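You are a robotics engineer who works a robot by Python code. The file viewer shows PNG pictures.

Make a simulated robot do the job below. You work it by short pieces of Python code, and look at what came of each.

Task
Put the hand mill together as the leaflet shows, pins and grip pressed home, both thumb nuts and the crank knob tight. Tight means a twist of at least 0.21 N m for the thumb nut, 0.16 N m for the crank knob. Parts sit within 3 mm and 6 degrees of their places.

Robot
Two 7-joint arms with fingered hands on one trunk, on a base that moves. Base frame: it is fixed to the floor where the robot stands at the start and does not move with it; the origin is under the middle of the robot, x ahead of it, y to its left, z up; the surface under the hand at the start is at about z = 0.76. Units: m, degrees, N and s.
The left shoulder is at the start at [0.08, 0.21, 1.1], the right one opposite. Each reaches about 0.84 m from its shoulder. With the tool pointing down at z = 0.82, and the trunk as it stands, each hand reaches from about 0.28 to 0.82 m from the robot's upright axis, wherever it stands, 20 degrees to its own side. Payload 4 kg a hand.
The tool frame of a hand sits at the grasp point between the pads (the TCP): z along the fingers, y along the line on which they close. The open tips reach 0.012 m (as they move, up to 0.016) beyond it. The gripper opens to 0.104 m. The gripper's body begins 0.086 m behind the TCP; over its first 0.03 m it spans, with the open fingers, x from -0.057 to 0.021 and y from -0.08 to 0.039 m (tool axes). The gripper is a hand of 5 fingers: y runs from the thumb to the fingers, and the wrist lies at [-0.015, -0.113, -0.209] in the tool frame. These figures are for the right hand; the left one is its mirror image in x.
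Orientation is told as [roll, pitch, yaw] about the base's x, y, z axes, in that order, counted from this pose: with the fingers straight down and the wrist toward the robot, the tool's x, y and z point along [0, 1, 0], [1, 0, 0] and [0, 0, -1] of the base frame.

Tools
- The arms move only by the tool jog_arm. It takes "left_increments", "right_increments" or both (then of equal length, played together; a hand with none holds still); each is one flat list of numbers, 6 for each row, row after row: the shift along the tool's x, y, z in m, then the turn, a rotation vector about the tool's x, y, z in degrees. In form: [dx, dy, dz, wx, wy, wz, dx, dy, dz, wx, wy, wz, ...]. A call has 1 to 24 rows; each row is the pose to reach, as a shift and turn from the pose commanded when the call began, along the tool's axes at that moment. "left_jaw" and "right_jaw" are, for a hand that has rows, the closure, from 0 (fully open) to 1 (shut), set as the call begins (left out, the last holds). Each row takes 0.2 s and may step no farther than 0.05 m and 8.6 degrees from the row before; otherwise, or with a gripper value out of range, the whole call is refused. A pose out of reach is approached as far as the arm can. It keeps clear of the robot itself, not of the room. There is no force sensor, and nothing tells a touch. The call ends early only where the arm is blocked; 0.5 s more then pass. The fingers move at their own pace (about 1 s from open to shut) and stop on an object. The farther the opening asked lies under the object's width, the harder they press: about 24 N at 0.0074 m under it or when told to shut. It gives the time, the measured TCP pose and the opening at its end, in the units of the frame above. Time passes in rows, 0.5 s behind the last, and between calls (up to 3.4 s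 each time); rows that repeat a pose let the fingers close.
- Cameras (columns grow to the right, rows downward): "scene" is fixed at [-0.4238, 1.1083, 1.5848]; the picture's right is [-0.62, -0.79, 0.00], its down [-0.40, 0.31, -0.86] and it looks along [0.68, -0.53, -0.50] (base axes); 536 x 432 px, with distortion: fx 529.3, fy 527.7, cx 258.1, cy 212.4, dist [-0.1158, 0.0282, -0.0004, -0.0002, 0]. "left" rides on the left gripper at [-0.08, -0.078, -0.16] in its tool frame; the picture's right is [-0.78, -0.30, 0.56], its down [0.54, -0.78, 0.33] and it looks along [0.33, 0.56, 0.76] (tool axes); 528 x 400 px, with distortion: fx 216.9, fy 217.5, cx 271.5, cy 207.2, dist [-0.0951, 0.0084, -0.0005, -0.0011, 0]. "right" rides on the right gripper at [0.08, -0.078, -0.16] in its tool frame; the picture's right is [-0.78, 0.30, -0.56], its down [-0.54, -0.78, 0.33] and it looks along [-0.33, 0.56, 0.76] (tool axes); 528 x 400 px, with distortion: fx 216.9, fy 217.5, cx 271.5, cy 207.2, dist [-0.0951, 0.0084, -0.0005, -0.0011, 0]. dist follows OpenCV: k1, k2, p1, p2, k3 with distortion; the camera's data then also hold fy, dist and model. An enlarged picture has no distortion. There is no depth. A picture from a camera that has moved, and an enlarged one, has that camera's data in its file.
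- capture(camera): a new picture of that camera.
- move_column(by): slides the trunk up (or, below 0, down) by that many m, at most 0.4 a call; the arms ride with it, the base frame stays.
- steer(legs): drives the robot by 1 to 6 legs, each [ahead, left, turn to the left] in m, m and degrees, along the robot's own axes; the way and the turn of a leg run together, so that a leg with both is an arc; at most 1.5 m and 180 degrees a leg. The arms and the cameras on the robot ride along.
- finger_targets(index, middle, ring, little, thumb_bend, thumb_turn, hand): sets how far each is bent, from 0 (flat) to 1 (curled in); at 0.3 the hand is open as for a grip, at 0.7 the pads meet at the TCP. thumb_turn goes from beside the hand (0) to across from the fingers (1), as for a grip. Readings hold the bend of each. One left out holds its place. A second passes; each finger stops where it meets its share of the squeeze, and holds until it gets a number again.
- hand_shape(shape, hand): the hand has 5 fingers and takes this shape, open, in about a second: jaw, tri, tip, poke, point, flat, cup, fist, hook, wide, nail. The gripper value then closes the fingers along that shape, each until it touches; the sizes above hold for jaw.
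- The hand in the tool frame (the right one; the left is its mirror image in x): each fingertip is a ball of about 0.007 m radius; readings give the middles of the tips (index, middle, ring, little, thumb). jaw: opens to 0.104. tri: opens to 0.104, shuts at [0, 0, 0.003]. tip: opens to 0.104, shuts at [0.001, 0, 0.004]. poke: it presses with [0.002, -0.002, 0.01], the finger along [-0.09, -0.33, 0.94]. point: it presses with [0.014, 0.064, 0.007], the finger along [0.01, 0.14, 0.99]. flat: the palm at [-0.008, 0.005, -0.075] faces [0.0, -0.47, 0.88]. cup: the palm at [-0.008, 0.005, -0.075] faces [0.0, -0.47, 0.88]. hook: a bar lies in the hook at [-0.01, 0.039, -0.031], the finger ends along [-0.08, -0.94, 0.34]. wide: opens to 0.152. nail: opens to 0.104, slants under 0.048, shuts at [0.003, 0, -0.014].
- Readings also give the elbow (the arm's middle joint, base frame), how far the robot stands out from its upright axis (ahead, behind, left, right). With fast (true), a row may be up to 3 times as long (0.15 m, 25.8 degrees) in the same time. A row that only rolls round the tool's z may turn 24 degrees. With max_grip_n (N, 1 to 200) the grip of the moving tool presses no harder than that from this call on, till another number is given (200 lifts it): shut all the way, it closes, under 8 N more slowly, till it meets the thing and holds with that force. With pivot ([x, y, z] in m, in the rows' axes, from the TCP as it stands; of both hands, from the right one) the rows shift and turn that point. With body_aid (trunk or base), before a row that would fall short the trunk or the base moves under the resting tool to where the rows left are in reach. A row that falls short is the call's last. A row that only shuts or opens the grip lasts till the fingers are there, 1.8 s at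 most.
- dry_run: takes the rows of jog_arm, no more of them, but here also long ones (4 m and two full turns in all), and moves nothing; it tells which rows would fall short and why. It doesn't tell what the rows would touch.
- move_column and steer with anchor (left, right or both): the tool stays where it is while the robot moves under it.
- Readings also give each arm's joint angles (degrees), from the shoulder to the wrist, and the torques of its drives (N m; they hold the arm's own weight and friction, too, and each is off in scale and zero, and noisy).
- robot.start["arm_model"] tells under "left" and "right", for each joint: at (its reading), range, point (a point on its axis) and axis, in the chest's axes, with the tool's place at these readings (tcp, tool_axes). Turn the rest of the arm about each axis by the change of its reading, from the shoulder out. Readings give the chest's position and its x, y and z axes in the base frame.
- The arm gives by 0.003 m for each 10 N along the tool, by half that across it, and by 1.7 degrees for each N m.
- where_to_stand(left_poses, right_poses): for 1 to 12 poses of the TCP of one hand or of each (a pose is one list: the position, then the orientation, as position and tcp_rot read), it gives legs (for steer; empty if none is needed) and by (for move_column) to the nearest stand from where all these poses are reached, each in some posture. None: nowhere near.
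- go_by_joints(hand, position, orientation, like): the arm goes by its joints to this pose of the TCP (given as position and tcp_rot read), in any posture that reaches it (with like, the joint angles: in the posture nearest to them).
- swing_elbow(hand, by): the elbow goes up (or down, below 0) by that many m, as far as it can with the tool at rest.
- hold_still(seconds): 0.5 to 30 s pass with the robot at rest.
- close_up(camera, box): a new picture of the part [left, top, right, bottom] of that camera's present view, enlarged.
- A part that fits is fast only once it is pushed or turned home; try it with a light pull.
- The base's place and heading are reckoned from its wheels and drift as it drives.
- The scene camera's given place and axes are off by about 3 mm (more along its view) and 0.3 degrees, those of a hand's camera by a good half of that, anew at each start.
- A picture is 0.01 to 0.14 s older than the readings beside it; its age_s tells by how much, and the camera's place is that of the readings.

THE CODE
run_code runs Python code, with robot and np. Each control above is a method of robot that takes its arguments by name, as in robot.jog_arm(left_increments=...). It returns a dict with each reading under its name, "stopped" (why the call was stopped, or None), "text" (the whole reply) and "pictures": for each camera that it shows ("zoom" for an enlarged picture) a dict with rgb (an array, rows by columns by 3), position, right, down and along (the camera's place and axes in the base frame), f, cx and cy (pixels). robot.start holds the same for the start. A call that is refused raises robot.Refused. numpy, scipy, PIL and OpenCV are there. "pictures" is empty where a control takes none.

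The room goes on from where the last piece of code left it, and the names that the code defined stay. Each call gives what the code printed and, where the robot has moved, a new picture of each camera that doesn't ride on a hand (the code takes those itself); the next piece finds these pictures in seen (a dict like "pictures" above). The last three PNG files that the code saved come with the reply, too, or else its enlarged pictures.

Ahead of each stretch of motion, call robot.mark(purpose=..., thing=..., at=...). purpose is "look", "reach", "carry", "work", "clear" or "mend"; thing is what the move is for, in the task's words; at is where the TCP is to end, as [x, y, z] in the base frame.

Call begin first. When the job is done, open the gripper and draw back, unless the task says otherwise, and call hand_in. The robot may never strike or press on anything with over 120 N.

Request:
begin()

```text
The code runs in /workdir/runs/start0.
t: 0.0
left_position: [0.4427, 0.4078, 1.1341]
left_tcp_rot: [-0.1, 0.1, -0.1]
left_width: 0.1035
left_shape: jaw
left_bend: [0.3, 0.3, 0.3, 0.3, 0.3, 0.97]
left_fingertips: [[-0.0054, 0.0575, 0.0034], [0.0109, 0.0589, 0.0043], [0.0286, 0.0591, 0.0002], [0.0428, 0.0569, -0.0191], [0.0, -0.0591, 0.0013]]
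left_joint angles: [64.9, 89.5, -28.3, 87.4, 71.8, -115.4, 9.7]
left_joint torques: [1.13, 13.24, 2.42, 0.81, 0.03, 0.57, -0.27]
left_elbow: [0.201, 0.4855, 1.0792]
right_position: [0.5918, 0.0294, 1.1414]
right_tcp_rot: [-0.1, 0.1, 0.1]
right_width: 0.1035
right_shape: jaw
right_bend: [0.3, 0.3, 0.3, 0.3, 0.3, 0.97]
right_fingertips: [[0.0056, 0.0581, 0.0028], [-0.0114, 0.0585, 0.0035], [-0.0286, 0.059, 0.0004], [-0.0436, 0.0572, -0.0193], [-0.0008, -0.0596, 0.0019]]
right_joint angles: [-17.0, 95.0, -24.5, 53.5, 11.9, -112.1, 30.8]
right_joint torques: [-1.72, 12.95, 3.0, 4.24, -0.18, 0.53, -0.13]
right_elbow: [0.3713, -0.1313, 1.1079]
trunk travel left (down, up): [-0.475, 0.365]
robot x, y, heading: [-0.0002, 0.0008, -0.1]
stands out: [0.667, 0.27, 0.552, 0.289]
chest position: [0.004, 0.002, 1.1004]
chest axes: [[1.0, 0.0, -0.0028], [0.0, 1.0, -0.0016], [0.0028, 0.0016, 1.0]]
at 0 s; pictures: scene
```

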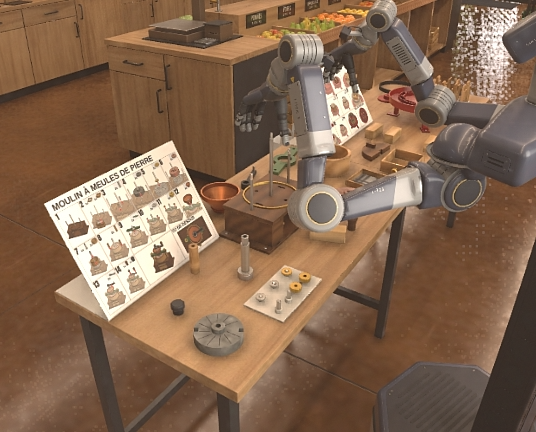

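```python
from PIL import Image
import cv2, json
def save(p, name, scale=1):
    im = Image.fromarray(p['rgb'].astype('uint8'))
    if scale!=1: im = im.resize((int(im.width*scale), int(im.height*scale)), Image.LANCZOS)
    im.save(name)
print({k:(v if k!='pictures' else None) for k,v in robot.start.items() if k in ('arm_model',)})
print(robot.start.keys())
r=robot.close_up(camera='scene', box=[40,135,225,325])
print(r['text']); print({k:v for k,v in r['pictures']['zoom'].items() if k!='rgb'}, r['pictures']['zoom']['rgb'].shape)
save(r['pictures']['zoom'],'leaf.png')
L=robot.capture(camera='left'); R=robot.capture(camera='right')
save(L['pictures']['left'],'l.png',2); save(R['pictures']['right'],'r.png',2)
print({k:v for k,v in L['pictures']['left'].items() if k!='rgb'})
```

```text
{'arm_model': {'left': {'at': [64.92, 89.49, -28.32, 87.4, 71.8, -115.4, 9.72], 'range': [[-107.0, 107.0], [-66.0, 124.0], [-147.0, 147.0], [2.0, 147.0], [-164.0, 164.0], [-115.0, 115.0], [-172.0, 172.0]], 'point': [[0.0767, 0.2081, 0.0706], [0.0769, 0.2083, 0.0006], [0.115, 0.2898, 0.0001], [0.1954, 0.4839, -0.0189], [0.2305, 0.4508, 0.0665], [0.3222, 0.4194, 0.2461], [0.3645, 0.4194, 0.1903]], 'axis': [[-0.0028, -0.0016, 1.0], [0.9057, -0.4239, 0.0019], [-0.4239, -0.9057, 0.0063], [0.7968, -0.3763, -0.4727], [-0.4493, 0.1541, -0.88], [-0.1349, -0.9854, -0.1037], [-0.605, -0.001, 0.7962]], 'slides': [False, False, False, False, False, False, False], 'tcp': [0.4365, 0.4046, 0.0373], 'tool_axes': [[0.0006, 1.0, 0.0016], [1.0, -0.0006, 0.004], [0.004, 0.0016, -1.0]]}, 'right': {'at': [-17.0, 94.99, -24.52, 53.55, 11.89, -112.12, 30.76], 'range': [[-107.0, 107.0], [-66.0, 124.0], [-147.0, 147.0], [2.0, 147.0], [-164.0, 164.0], [-115.0, 115.0], [-172.0, 172.0]], 'point': [[0.0767, -0.2119, 0.07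], [0.0769, -0.2117, 0.0], [0.1626, -0.1855, 0.0081], [0.3666, -0.1318, 0.0089], [0.3878, -0.0867, 0.0934], [0.4705, 0.0096, 0.253], [0.5129, 0.0098, 0.1973]], 'axis': [[0.0028, 0.0016, -1.0], [0.2924, -0.9563, -0.0007], [0.9524, 0.2912, 0.0901], [0.2303, -0.8812, 0.4127], [0.4053, 0.4725, 0.7826], [0.4077, -0.8597, 0.3079], [0.6054, 0.0021, -0.7959]], 'slides': [False, False, False, False, False, False, False], 'tcp': [0.5849, 0.0252, 0.0443], 'tool_axes': [[-0.0007, 1.0, 0.0021], [1.0, 0.0007, 0.0046], [0.0046, 0.0021, -1.0]]}}}
dict_keys(['stopped', 'text', 't', 'left_position', 'left_tcp_rot', 'left_width', 'left_shape', 'left_bend', 'left_fingertips', 'left_joint angles', 'left_joint torques', 'left_elbow', 'right_position', 'right_tcp_rot', 'right_width', 'right_shape', 'right_bend', 'right_fingertips', 'right_joint angles', 'right_joint torques', 'right_elbow', 'trunk travel left (down, up)', 'robot x, y, heading', 'stands out', 'chest position', 'chest axes', 'pictures', 'arm_model'])
2.22 times; it has an f, cx and cy of its own
{'position': array([-0.4238,  1.1083,  1.5848]), 'right': array([-0.6161, -0.7877,  0.    ]), 'down': array([-0.3969,  0.3104, -0.8638]), 'along': array([ 0.6804, -0.5321, -0.5038]), 'f': 1176.6, 'cx': 553.2, 'cy': 176.3, 'age_s': 0.045} (434, 536, 3)
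{'position': array([0.3654, 0.329 , 1.2926]), 'right': array([-0.2964, -0.777 , -0.5553]), 'down': array([-0.7777,  0.5339, -0.332 ]), 'along': array([ 0.5544,  0.3334, -0.7625]), 'f': 216.9, 'cx': 271.5, 'cy': 207.2, 'fy': 217.5, 'dist': array([-0.0951,  0.0084, -0.0005, -0.0011,  0.    ]), 'model': 'radial', 'age_s': 0.028}
at 0 s; pictures: leaf.png, l.png, r.png
```

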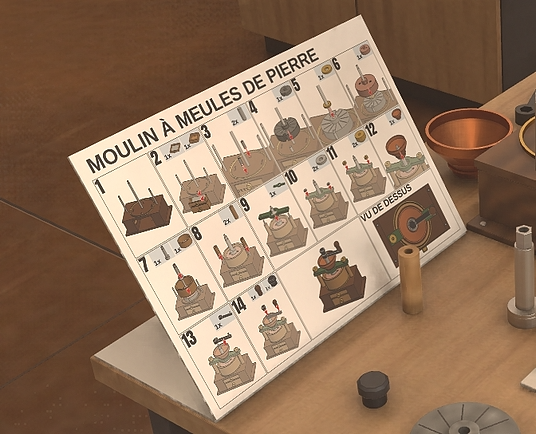

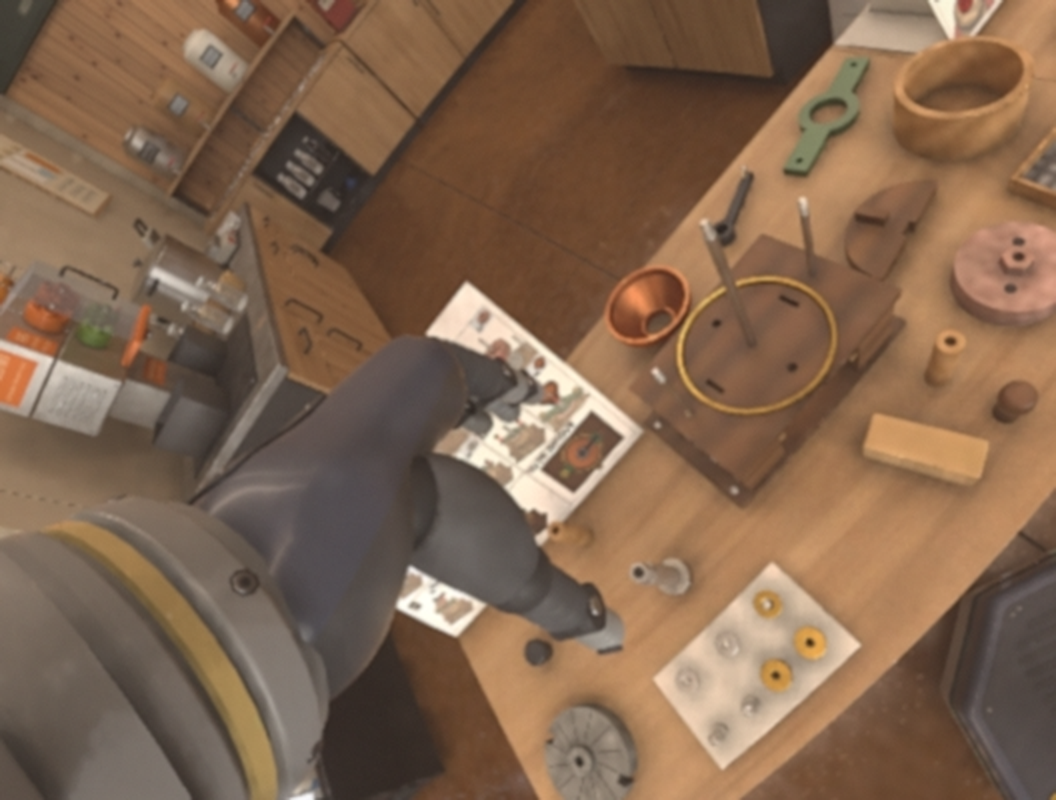

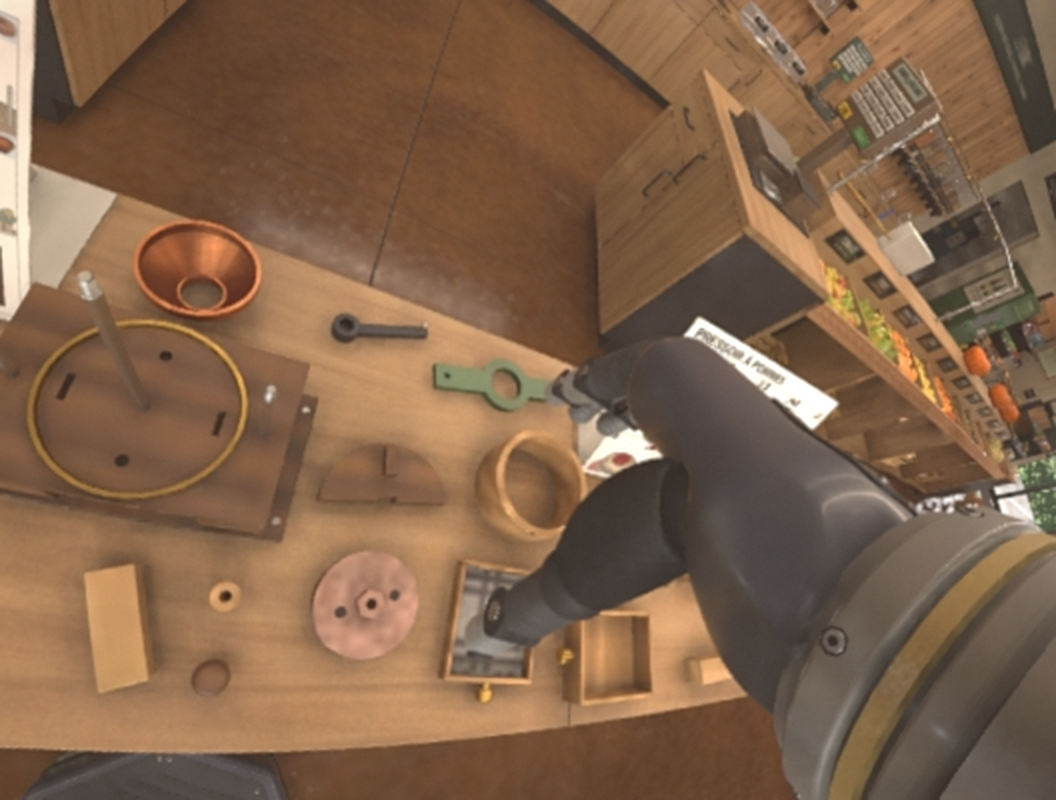

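```python
def zoom(cam, box, name=None, scale=2):
    r=robot.close_up(camera=cam, box=[float(b) for b in box])
    p=r['pictures']['zoom']
    if name: save(p,name,scale)
    return p
za=zoom('scene',[55,190,145,262],'a.png')
zb=zoom('scene',[105,160,195,232],'b.png')
zc=zoom('scene',[75,235,165,307],'c.png')
```

```text
at 0 s; pictures: a.png, b.png, c.png
```

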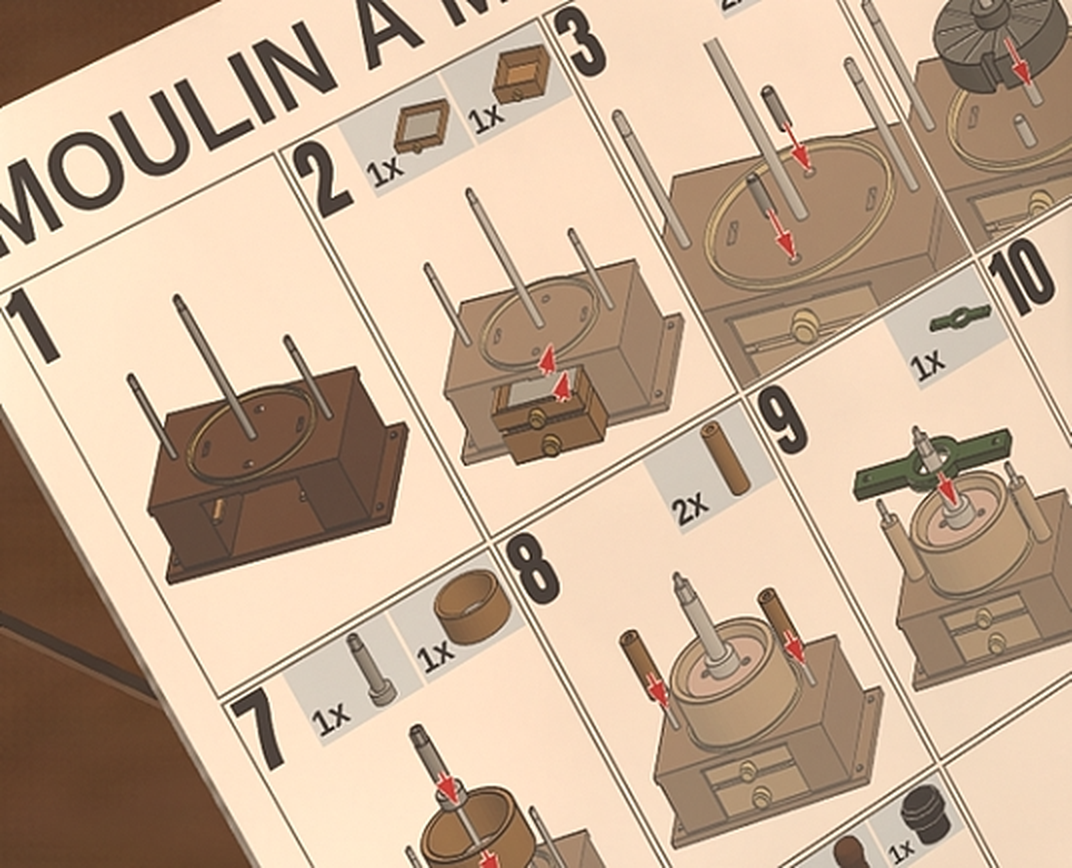

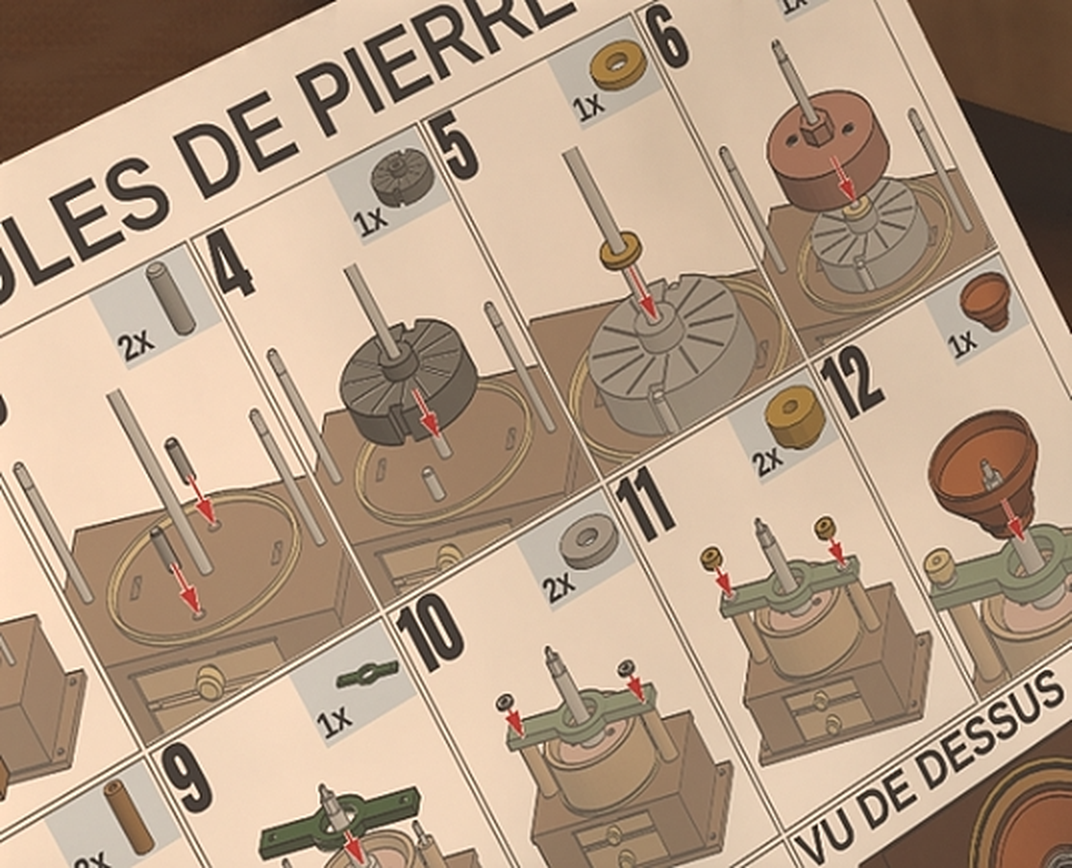

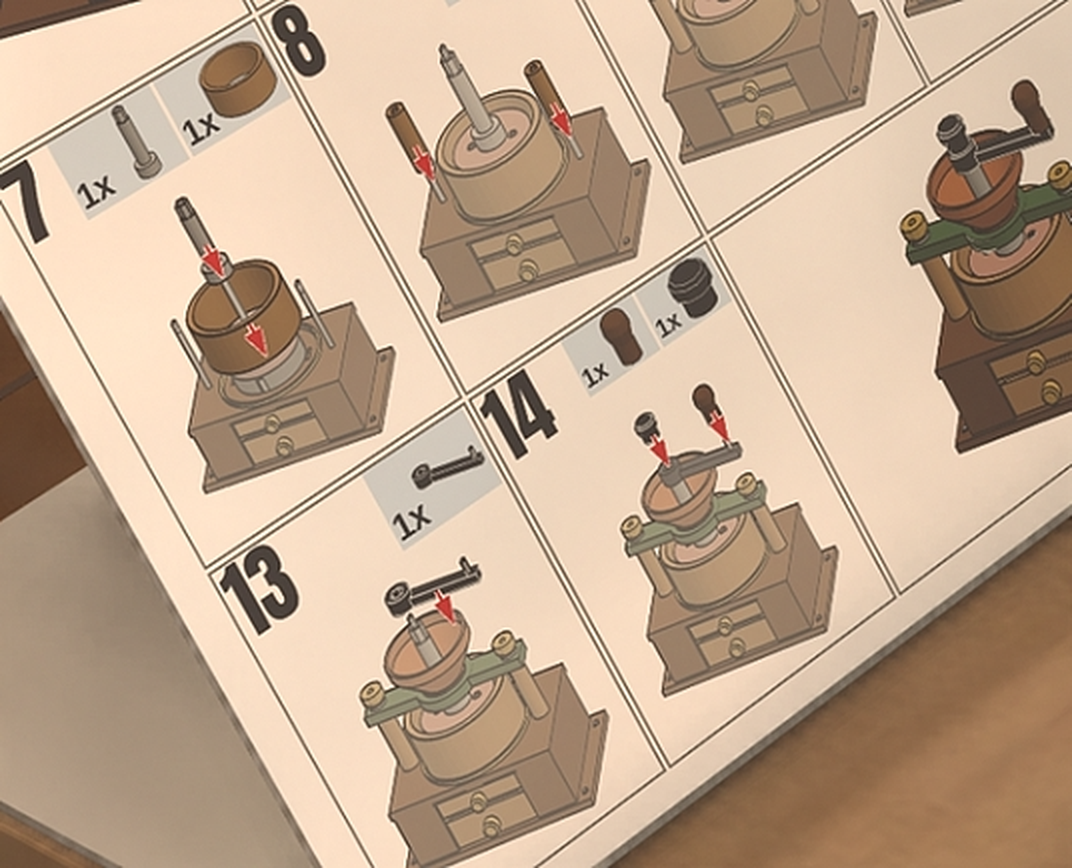

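```python
za=zoom('scene',[135,205,225,277],'a.png')
zb=zoom('scene',[130,140,220,212],'b.png')
zc=zoom('scene',[190,125,340,246],'c.png')
```

```text
at 0 s; pictures: a.png, b.png, c.png
```

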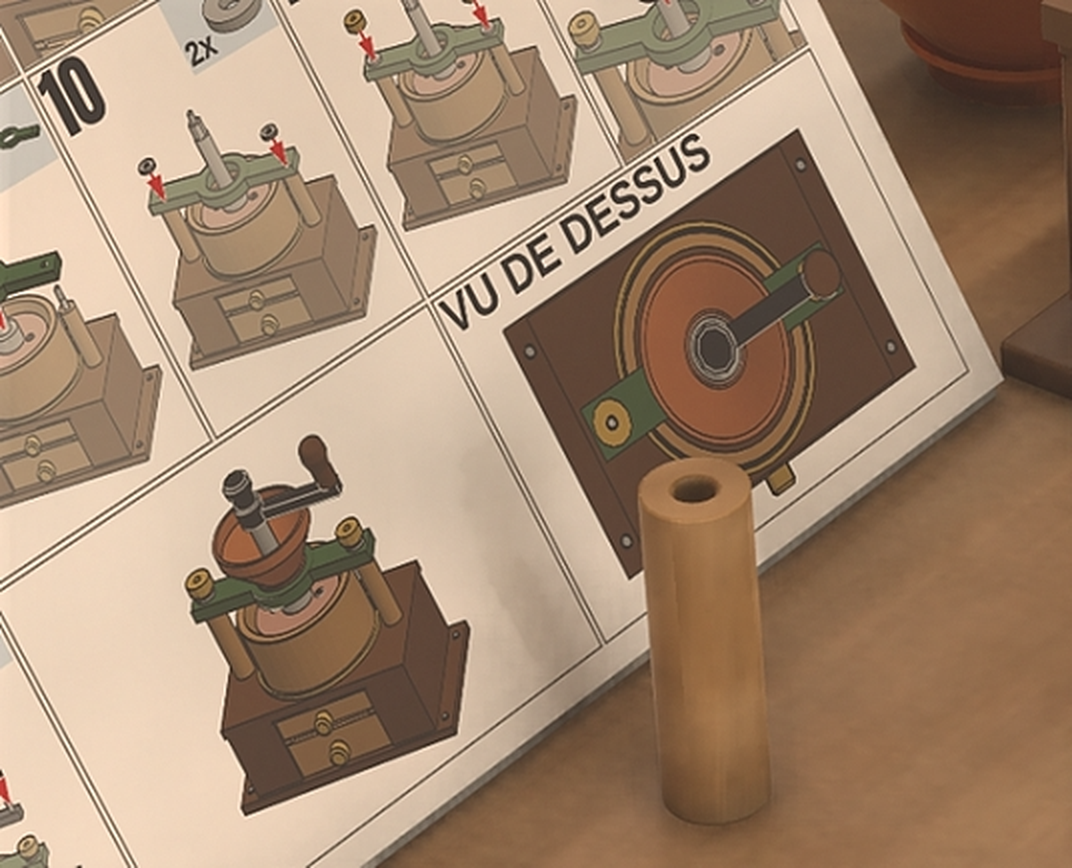

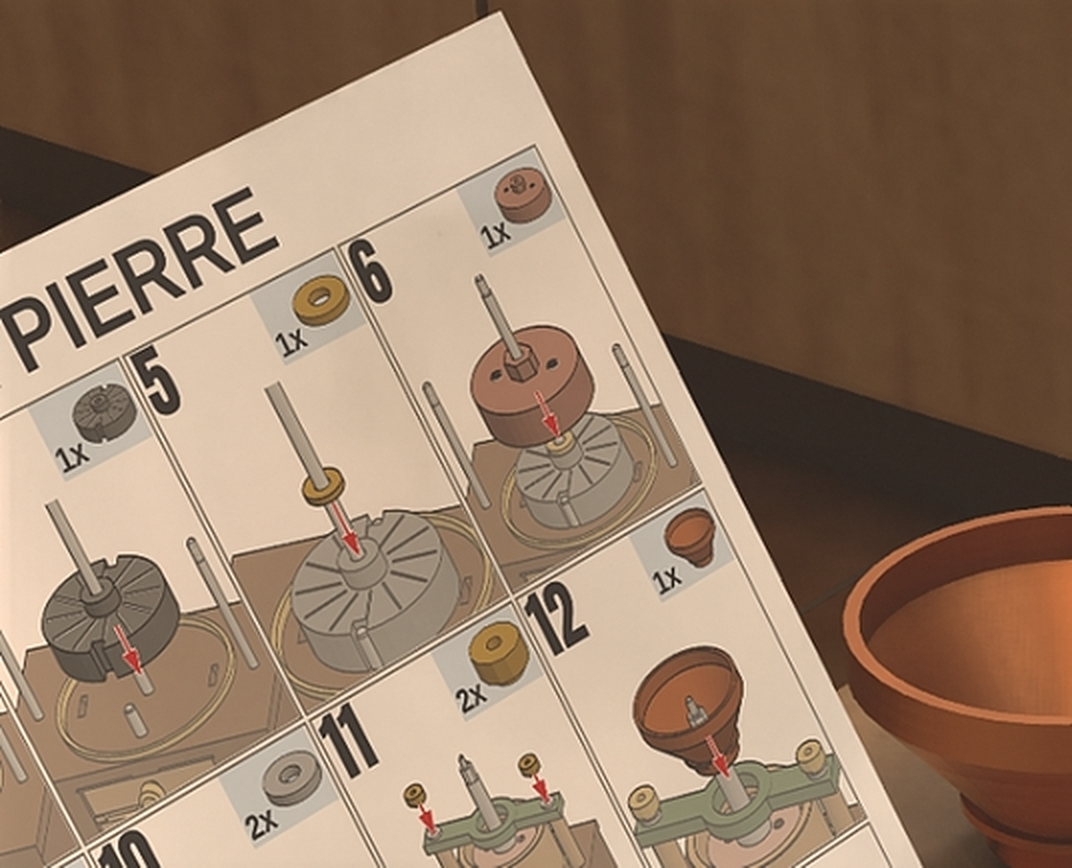

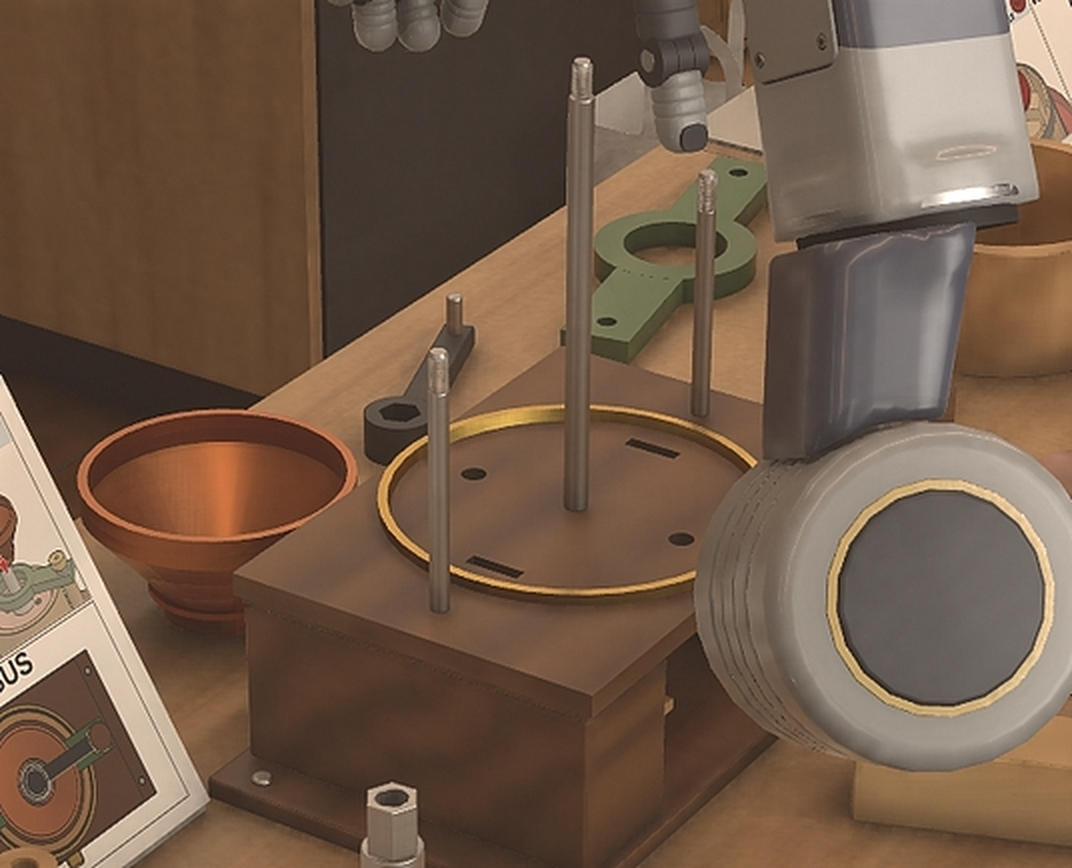

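```python
za=zoom('scene',[235,255,330,331],'a.png')
zb=zoom('scene',[155,280,255,361],'b.png')
zc=zoom('scene',[300,100,450,221],'c.png')
```

```text
at 0 s; pictures: a.png, b.png, c.png
```

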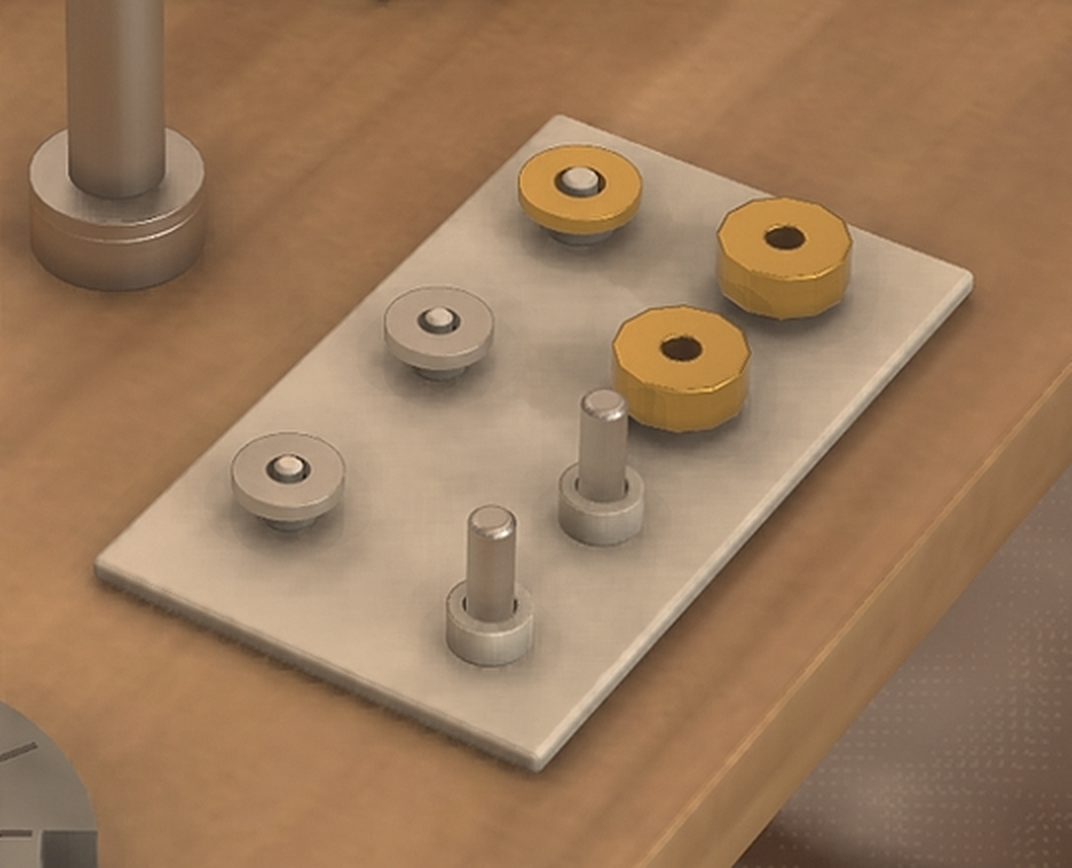

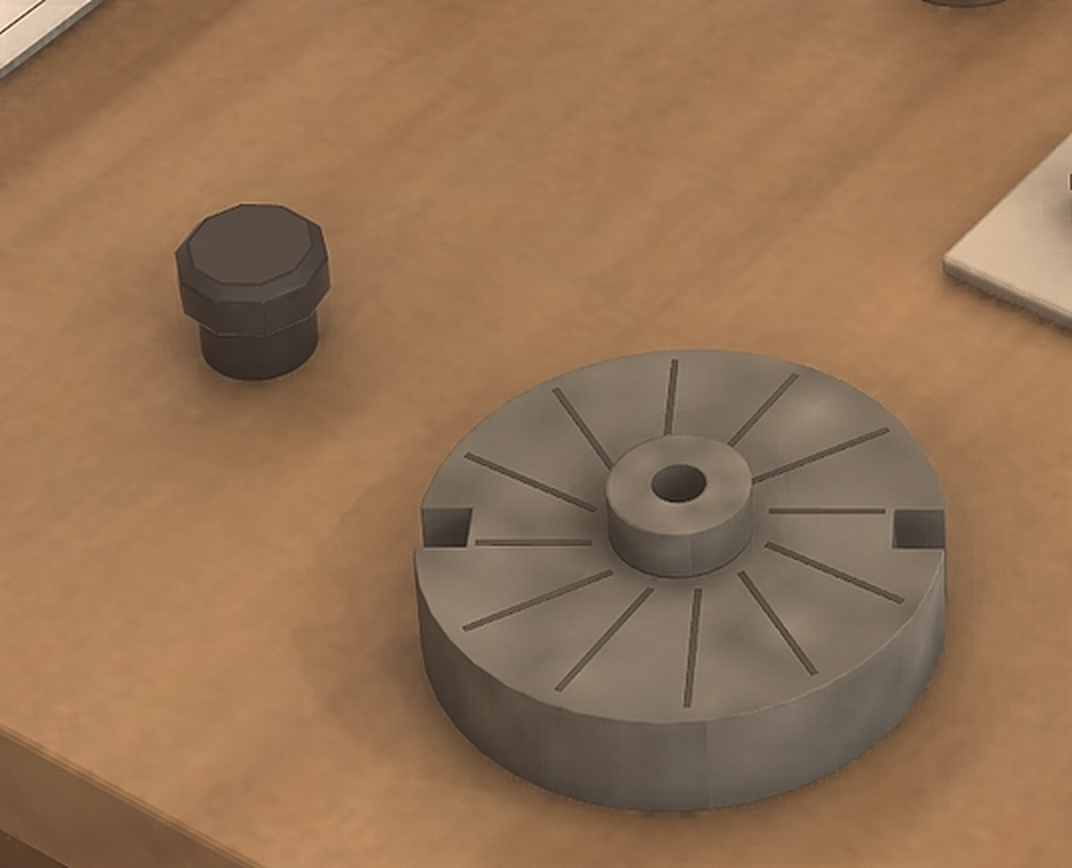

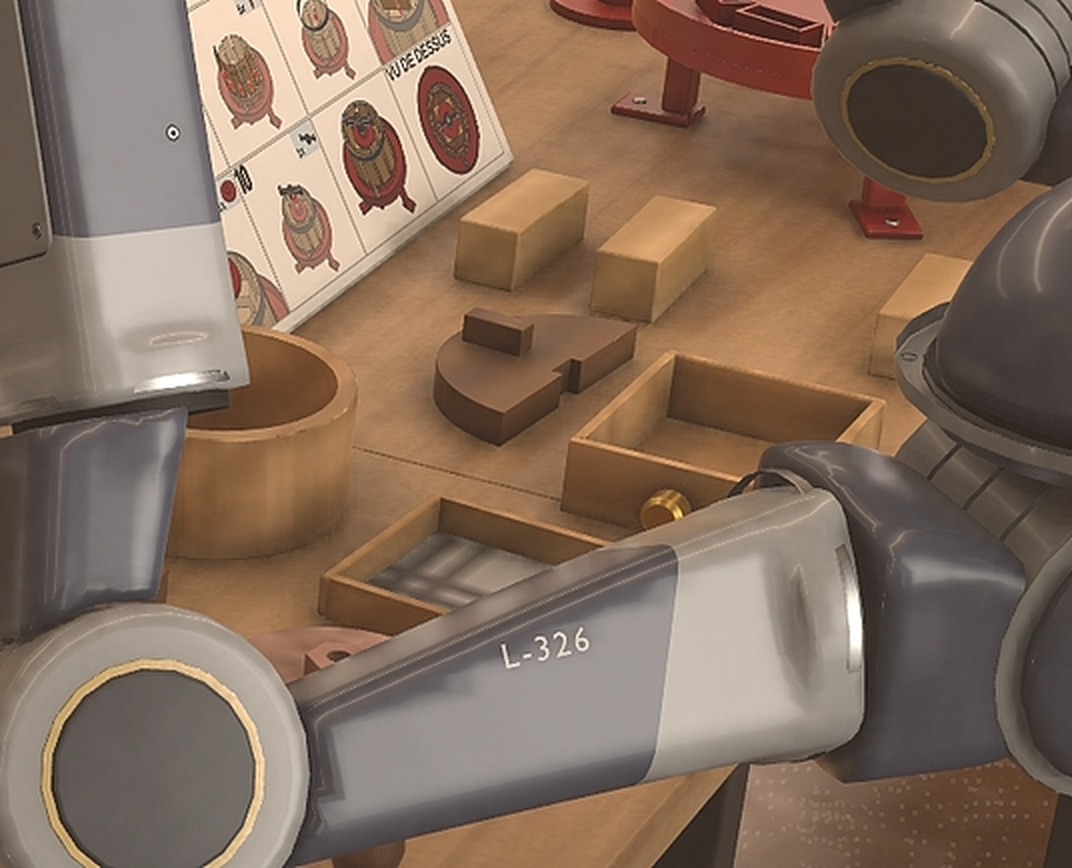

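```python
za=zoom('right',[205,260,345,366],'a.png')
zb=zoom('right',[30,260,170,366],'b.png')
zc=zoom('right',[145,140,305,261],'c.png')
```

```text
at 0 s; pictures: a.png, b.png, c.png
```

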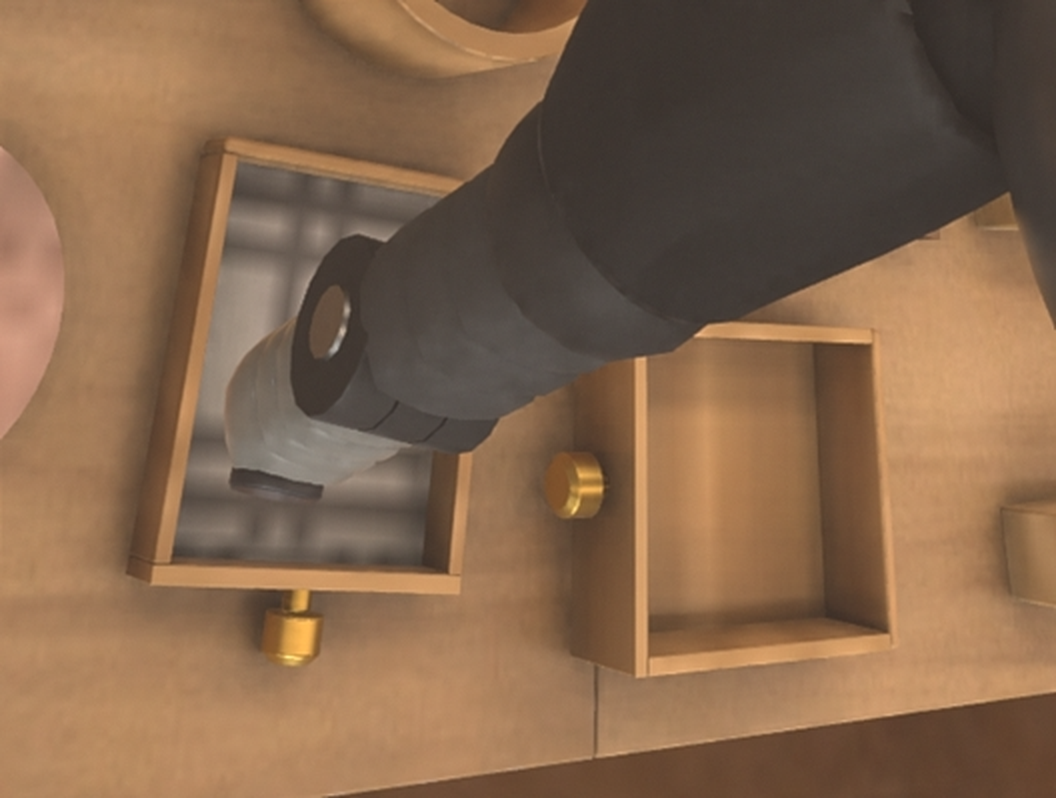

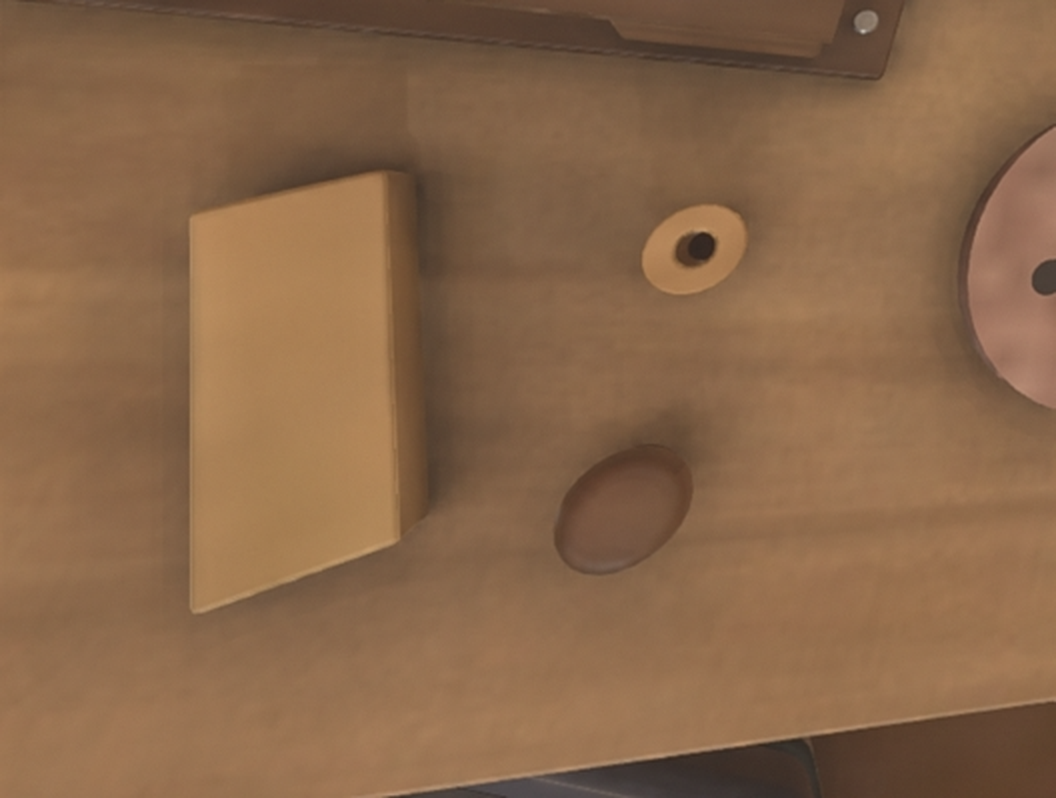

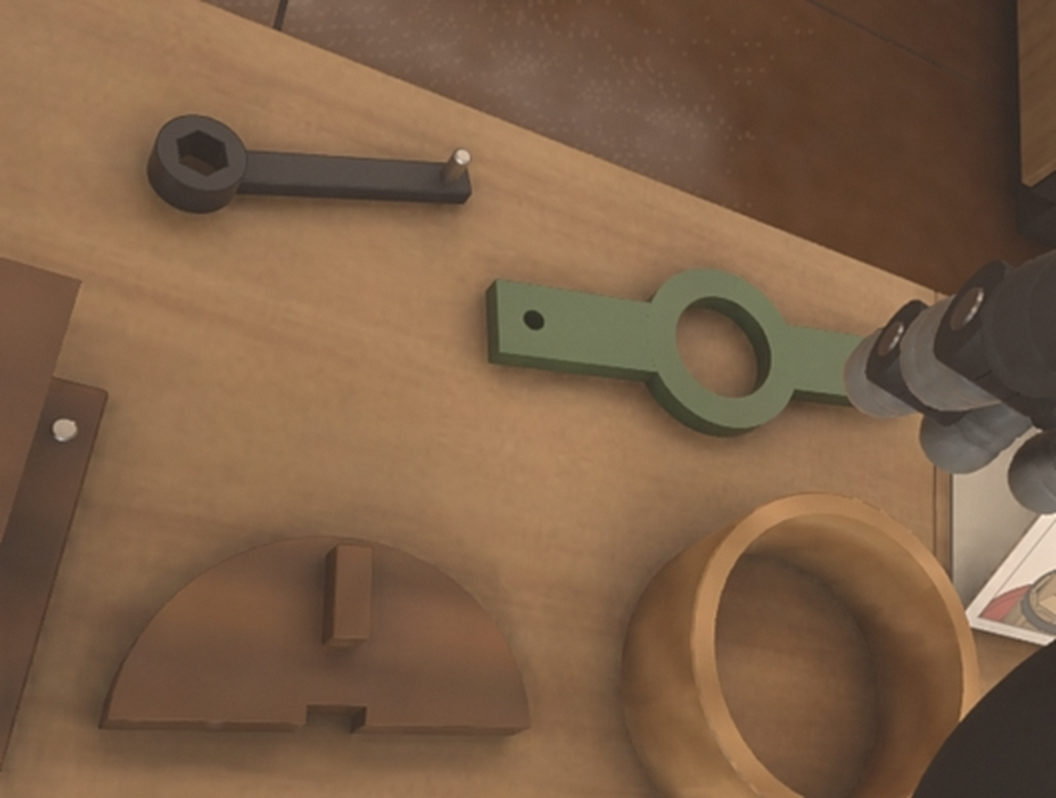

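```python
import time
from scipy.spatial.transform import Rotation as Rot
np.set_printoptions(precision=4, suppress=True, linewidth=160)
def camR(p):
    R=np.array([p['right'],p['down'],p['along']],float)
    U,S,Vt=np.linalg.svd(R); return U@Vt
def proj(p,X):
    X=np.atleast_2d(np.array(X,float)); c=(X-p['position'])@camR(p).T
    x=c[:,0]/c[:,2]; y=c[:,1]/c[:,2]
    d=p.get('dist',None)
    if d is not None:
        r2=x*x+y*y; k=1+d[0]*r2+d[1]*r2*r2+d[4]*r2**3
        x,y=x*k+2*d[2]*x*y+d[3]*(r2+2*x*x), y*k+d[2]*(r2+2*y*y)+2*d[3]*x*y
    return np.stack([p['f']*x+p['cx'],p.get('fy',p['f'])*y+p['cy']],1)
def ray(p,u,v):
    d=p.get('dist',None)
    if d is not None:
        K=np.array([[p['f'],0,p['cx']],[0,p.get('fy',p['f']),p['cy']],[0,0,1]])
        x,y=cv2.undistortPointsIter(np.array([[[u,v]]],float),K,np.array(d,float),None,None,(3,50,1e-9))[0,0]
    else: x,y=(u-p['cx'])/p['f'],(v-p['cy'])/p['f']
    w=camR(p).T@np.array([x,y,1]); return np.array(p['position'],float), w/np.linalg.norm(w)
def onz(p,u,v,z):
    o,w=ray(p,u,v); return o+w*(z-o[2])/w[2]
def tri(obs):
    A=np.zeros((3,3));b=np.zeros(3); rs=[]
    for p,u,v in obs:
        o,w=ray(p,u,v); M=np.eye(3)-np.outer(w,w); A+=M;b+=M@o; rs.append((o,M))
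    X=np.linalg.solve(A,b); return X,[round(float(np.linalg.norm(M@(X-o)))*1000,1) for o,M in rs]
def zoomat(cam,X,size=88,base=None):
    b=base or robot.capture(camera=cam)['pictures'][cam]
    u,v=proj(b,X)[0]; H,W=b['rgb'].shape[:2]
    w=size;h=size*H/W
    l=np.clip(u-w/2,0,W-w); t=np.clip(v-h/2,0,H-h)
    return zoom(cam,[l,t,l+w,t+h])
def mosaic(cam,n=5,region=None):
    b=robot.capture(camera=cam)['pictures'][cam]; H,W=b['rgb'].shape[:2]
    tiles=[]
    w=W/n*1.2;h=H/n*1.2
    for i in range(n):
        for j in range(n):
            l=(W-w)*i/(n-1); t=(H-h)*j/(n-1)
            tiles.append(zoom(cam,[l,t,l+w,t+h]))
    return tiles
def ortho(tiles,z,x0,x1,y0,y1,res=0.001,grid=0.05):
    # picture: up = +x, left = +y
    xs=np.arange(x1,x0,-res); ys=np.arange(y1,y0,-res)
    XX,YY=np.meshgrid(xs,ys,indexing='ij'); P=np.stack([XX.ravel(),YY.ravel(),np.full(XX.size,z)],1)
    out=np.zeros(XX.shape+(3,),np.uint8); best=np.full(XX.shape,-1.0)
    for p in tiles:
        uv=proj(p,P).reshape(XX.shape+(2,)).astype(np.float32); H,W=p['rgb'].shape[:2]
        front=((P-p['position'])@p['along']>0).reshape(XX.shape)
        m=np.minimum(np.minimum(uv[...,0],W-1-uv[...,0]),np.minimum(uv[...,1],H-1-uv[...,1]))
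        m[~front]=-5
        im=cv2.remap(p['rgb'].astype(np.uint8),uv[...,0],uv[...,1],cv2.INTER_CUBIC)
        s=(m>best)&(m>=0); out[s]=im[s]; best[s]=m[s]
    out=np.ascontiguousarray(out)
    if grid:
        ov=out.copy()
        for x in np.arange(np.ceil(x0/grid)*grid,x1,grid):
            r=int(round((x1-x)/res)); cv2.line(ov,(0,r),(out.shape[1],r),(0,255,255),1); 
        for y in np.arange(np.ceil(y0/grid)*grid,y1,grid):
            c=int(round((y1-y)/res)); cv2.line(ov,(c,0),(c,out.shape[0]),(0,255,255),1)
        out=cv2.addWeighted(out,0.7,ov,0.3,0)
        for x in np.arange(np.ceil(x0/grid)*grid,x1,grid):
            r=int(round((x1-x)/res)); cv2.putText(out,'%.3f'%x,(0,r-2),0,0.4,(255,255,255),1)
        for y in np.arange(np.ceil(y0/grid)*grid,y1,grid):
            c=int(round((y1-y)/res)); cv2.putText(out,'%.3f'%y,(c+1,12),0,0.4,(255,255,255),1)
    return out
def sv(a,name): Image.fromarray(a).save(name)
t0=time.time()
T0={c:mosaic(c,6) for c in ('left','right','scene')}
B0={c:robot.capture(camera=c)['pictures'][c] for c in ('left','right','scene')}
print(time.time()-t0)
for c in T0: sv(ortho(T0[c],0.76,0.25,0.85,-0.45,0.85,0.001),c+'_o.png')
```

```text
120.12320756912231
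at 0 s; pictures: left_o.png, right_o.png, scene_o.png
```

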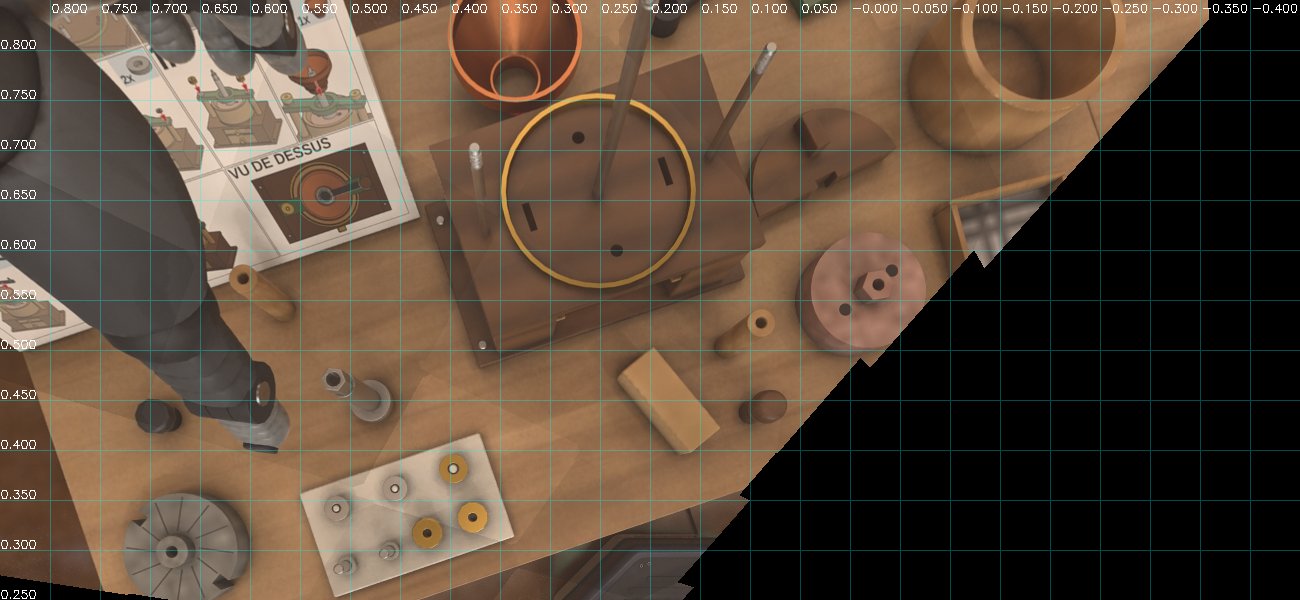

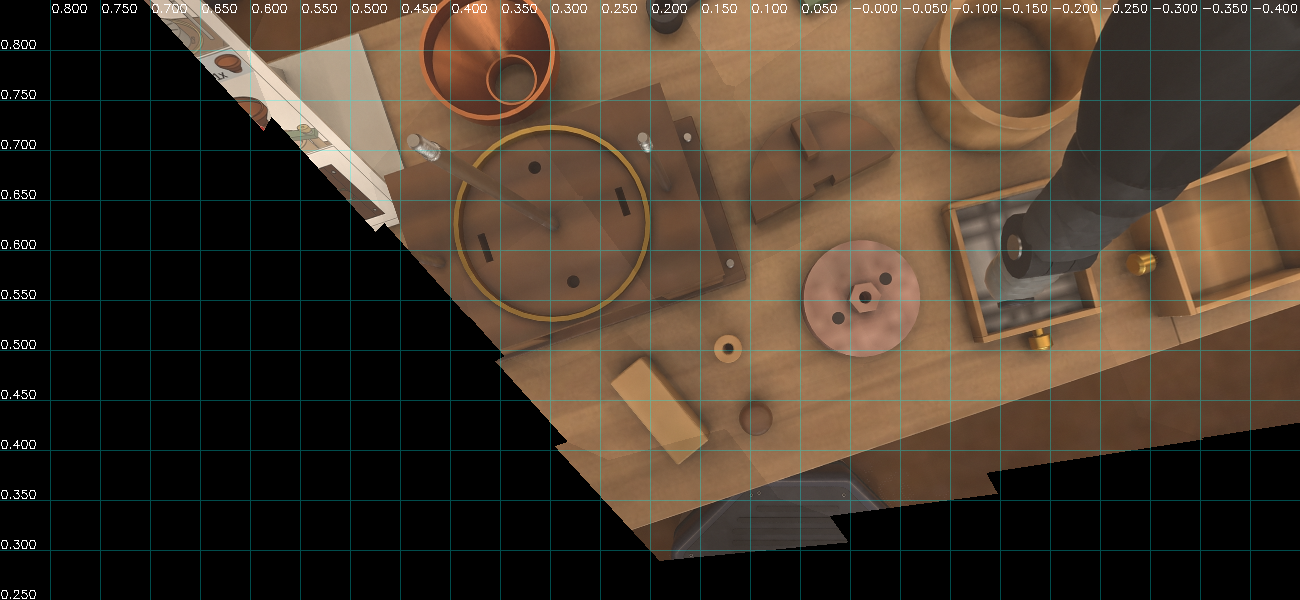

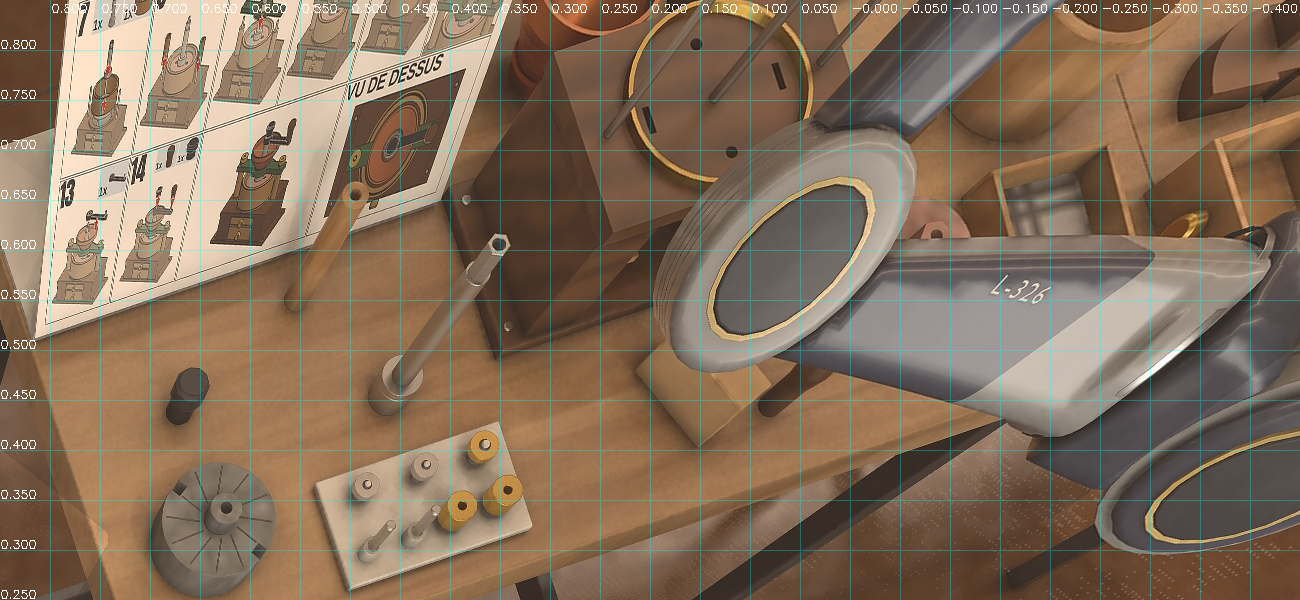

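```python
def patch(tiles,X,half,res):
    if isinstance(tiles,dict): tiles=[tiles]
    n=int(round(2*half/res))
    xs=X[0]+half-res*(np.arange(n)+0.5); ys=X[1]+half-res*(np.arange(n)+0.5)
    XX,YY=np.meshgrid(xs,ys,indexing='ij'); P=np.stack([XX.ravel(),YY.ravel(),np.full(XX.size,X[2])],1)
    best=None
    for p in tiles:
        if (np.array(X)-p['position'])@p['along']<=0: continue
        u,v=proj(p,X)[0]; H,W=p['rgb'].shape[:2]; m=min(u,W-u,v,H-v)
        if best is None or m>best[0]: best=(m,p)
    p=best[1]
    uv=proj(p,P).reshape(n,n,2).astype(np.float32)
    return cv2.remap(p['rgb'].astype(np.uint8),uv[...,0],uv[...,1],cv2.INTER_CUBIC),XX,YY,p
def blob(tiles,X,half=0.009,dark=True,res=0.0001,frac=0.5):
    im,XX,YY,p=patch(tiles,X,half,res)
    g=cv2.GaussianBlur(im.astype(np.float32).mean(2),(0,0),1.5)
    if not dark: g=-g
    bg=np.median(np.concatenate([g[0],g[-1],g[:,0],g[:,-1]])); fg=np.percentile(g,4)
    m=(g<fg+frac*(bg-fg)).astype(np.uint8)
    n,lab,st,ce=cv2.connectedComponentsWithStats(m)
    k=1+np.argmax(st[1:,4]); s=lab==k
    c=np.array([XX[s].mean(),YY[s].mean(),X[2]]); d=2*np.sqrt(s.sum()/np.pi)*res
    u,v=proj(p,c)[0]
    return c,d,(p,u,v)
def lift(cam,xy,z0,z):
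    o=np.array(B0[cam]['position']); q=np.array([xy[0],xy[1],z0]); return o+(q-o)*(z-o[2])/(z0-o[2])
feat={'holeA':({'left':(0.712,0.272),'right':(0.682,0.315),'scene':(0.806,0.154)},0.845,True),
'holeB':({'left':(0.599,0.234),'right':(0.568,0.277),'scene':(0.698,0.118)},0.845,True),
'scrFL':({'left':(0.505,0.368),'scene':(0.523,0.342)},0.765,False),
'scrBL':({'left':(0.630,0.410),'scene':(0.650,0.384)},0.765,False),
'runL':({'left':(0.540,0.005),'right':(0.532,0.012)},0.79,True),
'runR':({'left':(0.579,-0.042),'right':(0.571,-0.035)},0.79,True),
'nut1':({'left':(0.317,0.423),'scene':(0.344,0.388)},0.775,True),
'nut2':({'left':(0.333,0.377),'scene':(0.360,0.342)},0.775,True),
'bed':({'left':(0.298,0.678),'scene':(0.342,0.624)},0.795,True)}
OBS0={}
for k,(d,z,dk) in feat.items():
    obs=[];ds=[]
    for cam,xy in d.items():
        c,dd,o=blob(T0[cam],lift(cam,xy,0.76,z),dark=dk); obs.append(o); ds.append(round(dd*1000,1))
        OBS0[(k,cam)]=o
    print(k,tri(obs),ds)
```

```text
holeA (array([0.6483, 0.2787, 0.8639]), [5.2, 3.3, 2.8]) [np.float64(10.4), np.float64(10.6), np.float64(10.6)]
holeB (array([0.5562, 0.2474, 0.8633]), [5.0, 3.0, 3.2]) [np.float64(10.4), np.float64(10.6), np.float64(10.6)]
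scrFL (array([0.4983, 0.3654, 0.7824]), [1.4, 1.4]) [np.float64(7.9), np.float64(5.6)]
scrBL (array([0.6184, 0.4068, 0.7844]), [0.3, 0.3]) [np.float64(7.7), np.float64(6.9)]
runL (array([0.5329, 0.0167, 0.7806]), [1.6, 1.6]) [np.float64(11.6), np.float64(11.8)]
runR (array([ 0.5709, -0.029 ,  0.7795]), [1.6, 1.6]) [np.float64(11.5), np.float64(11.9)]
nut1 (array([0.3182, 0.4162, 0.7903]), [2.4, 2.4]) [np.float64(8.5), np.float64(8.9)]
nut2 (array([0.333 , 0.3731, 0.7909]), [2.7, 2.7]) [np.float64(8.6), np.float64(8.8)]
bed (array([0.3035, 0.6497, 0.8031]), [0.8, 0.8]) [np.float64(11.0), np.float64(11.4)]
at 0 s; pictures: none, as the robot has not moved
```

```python
def show(cam,X,size,name,base=None):
    p=zoomat(cam,X,size,base); save(p,name,2); return p
pa=show('left',[0.54,0.24,0.80],130,'a.png')
pb=show('scene',[0.45,0.48,0.82],90,'b.png')
pc=show('right',[0.77,0.335,0.80],90,'c.png')
```

```text
at 0 s; pictures: a.png, b.png, c.png
```

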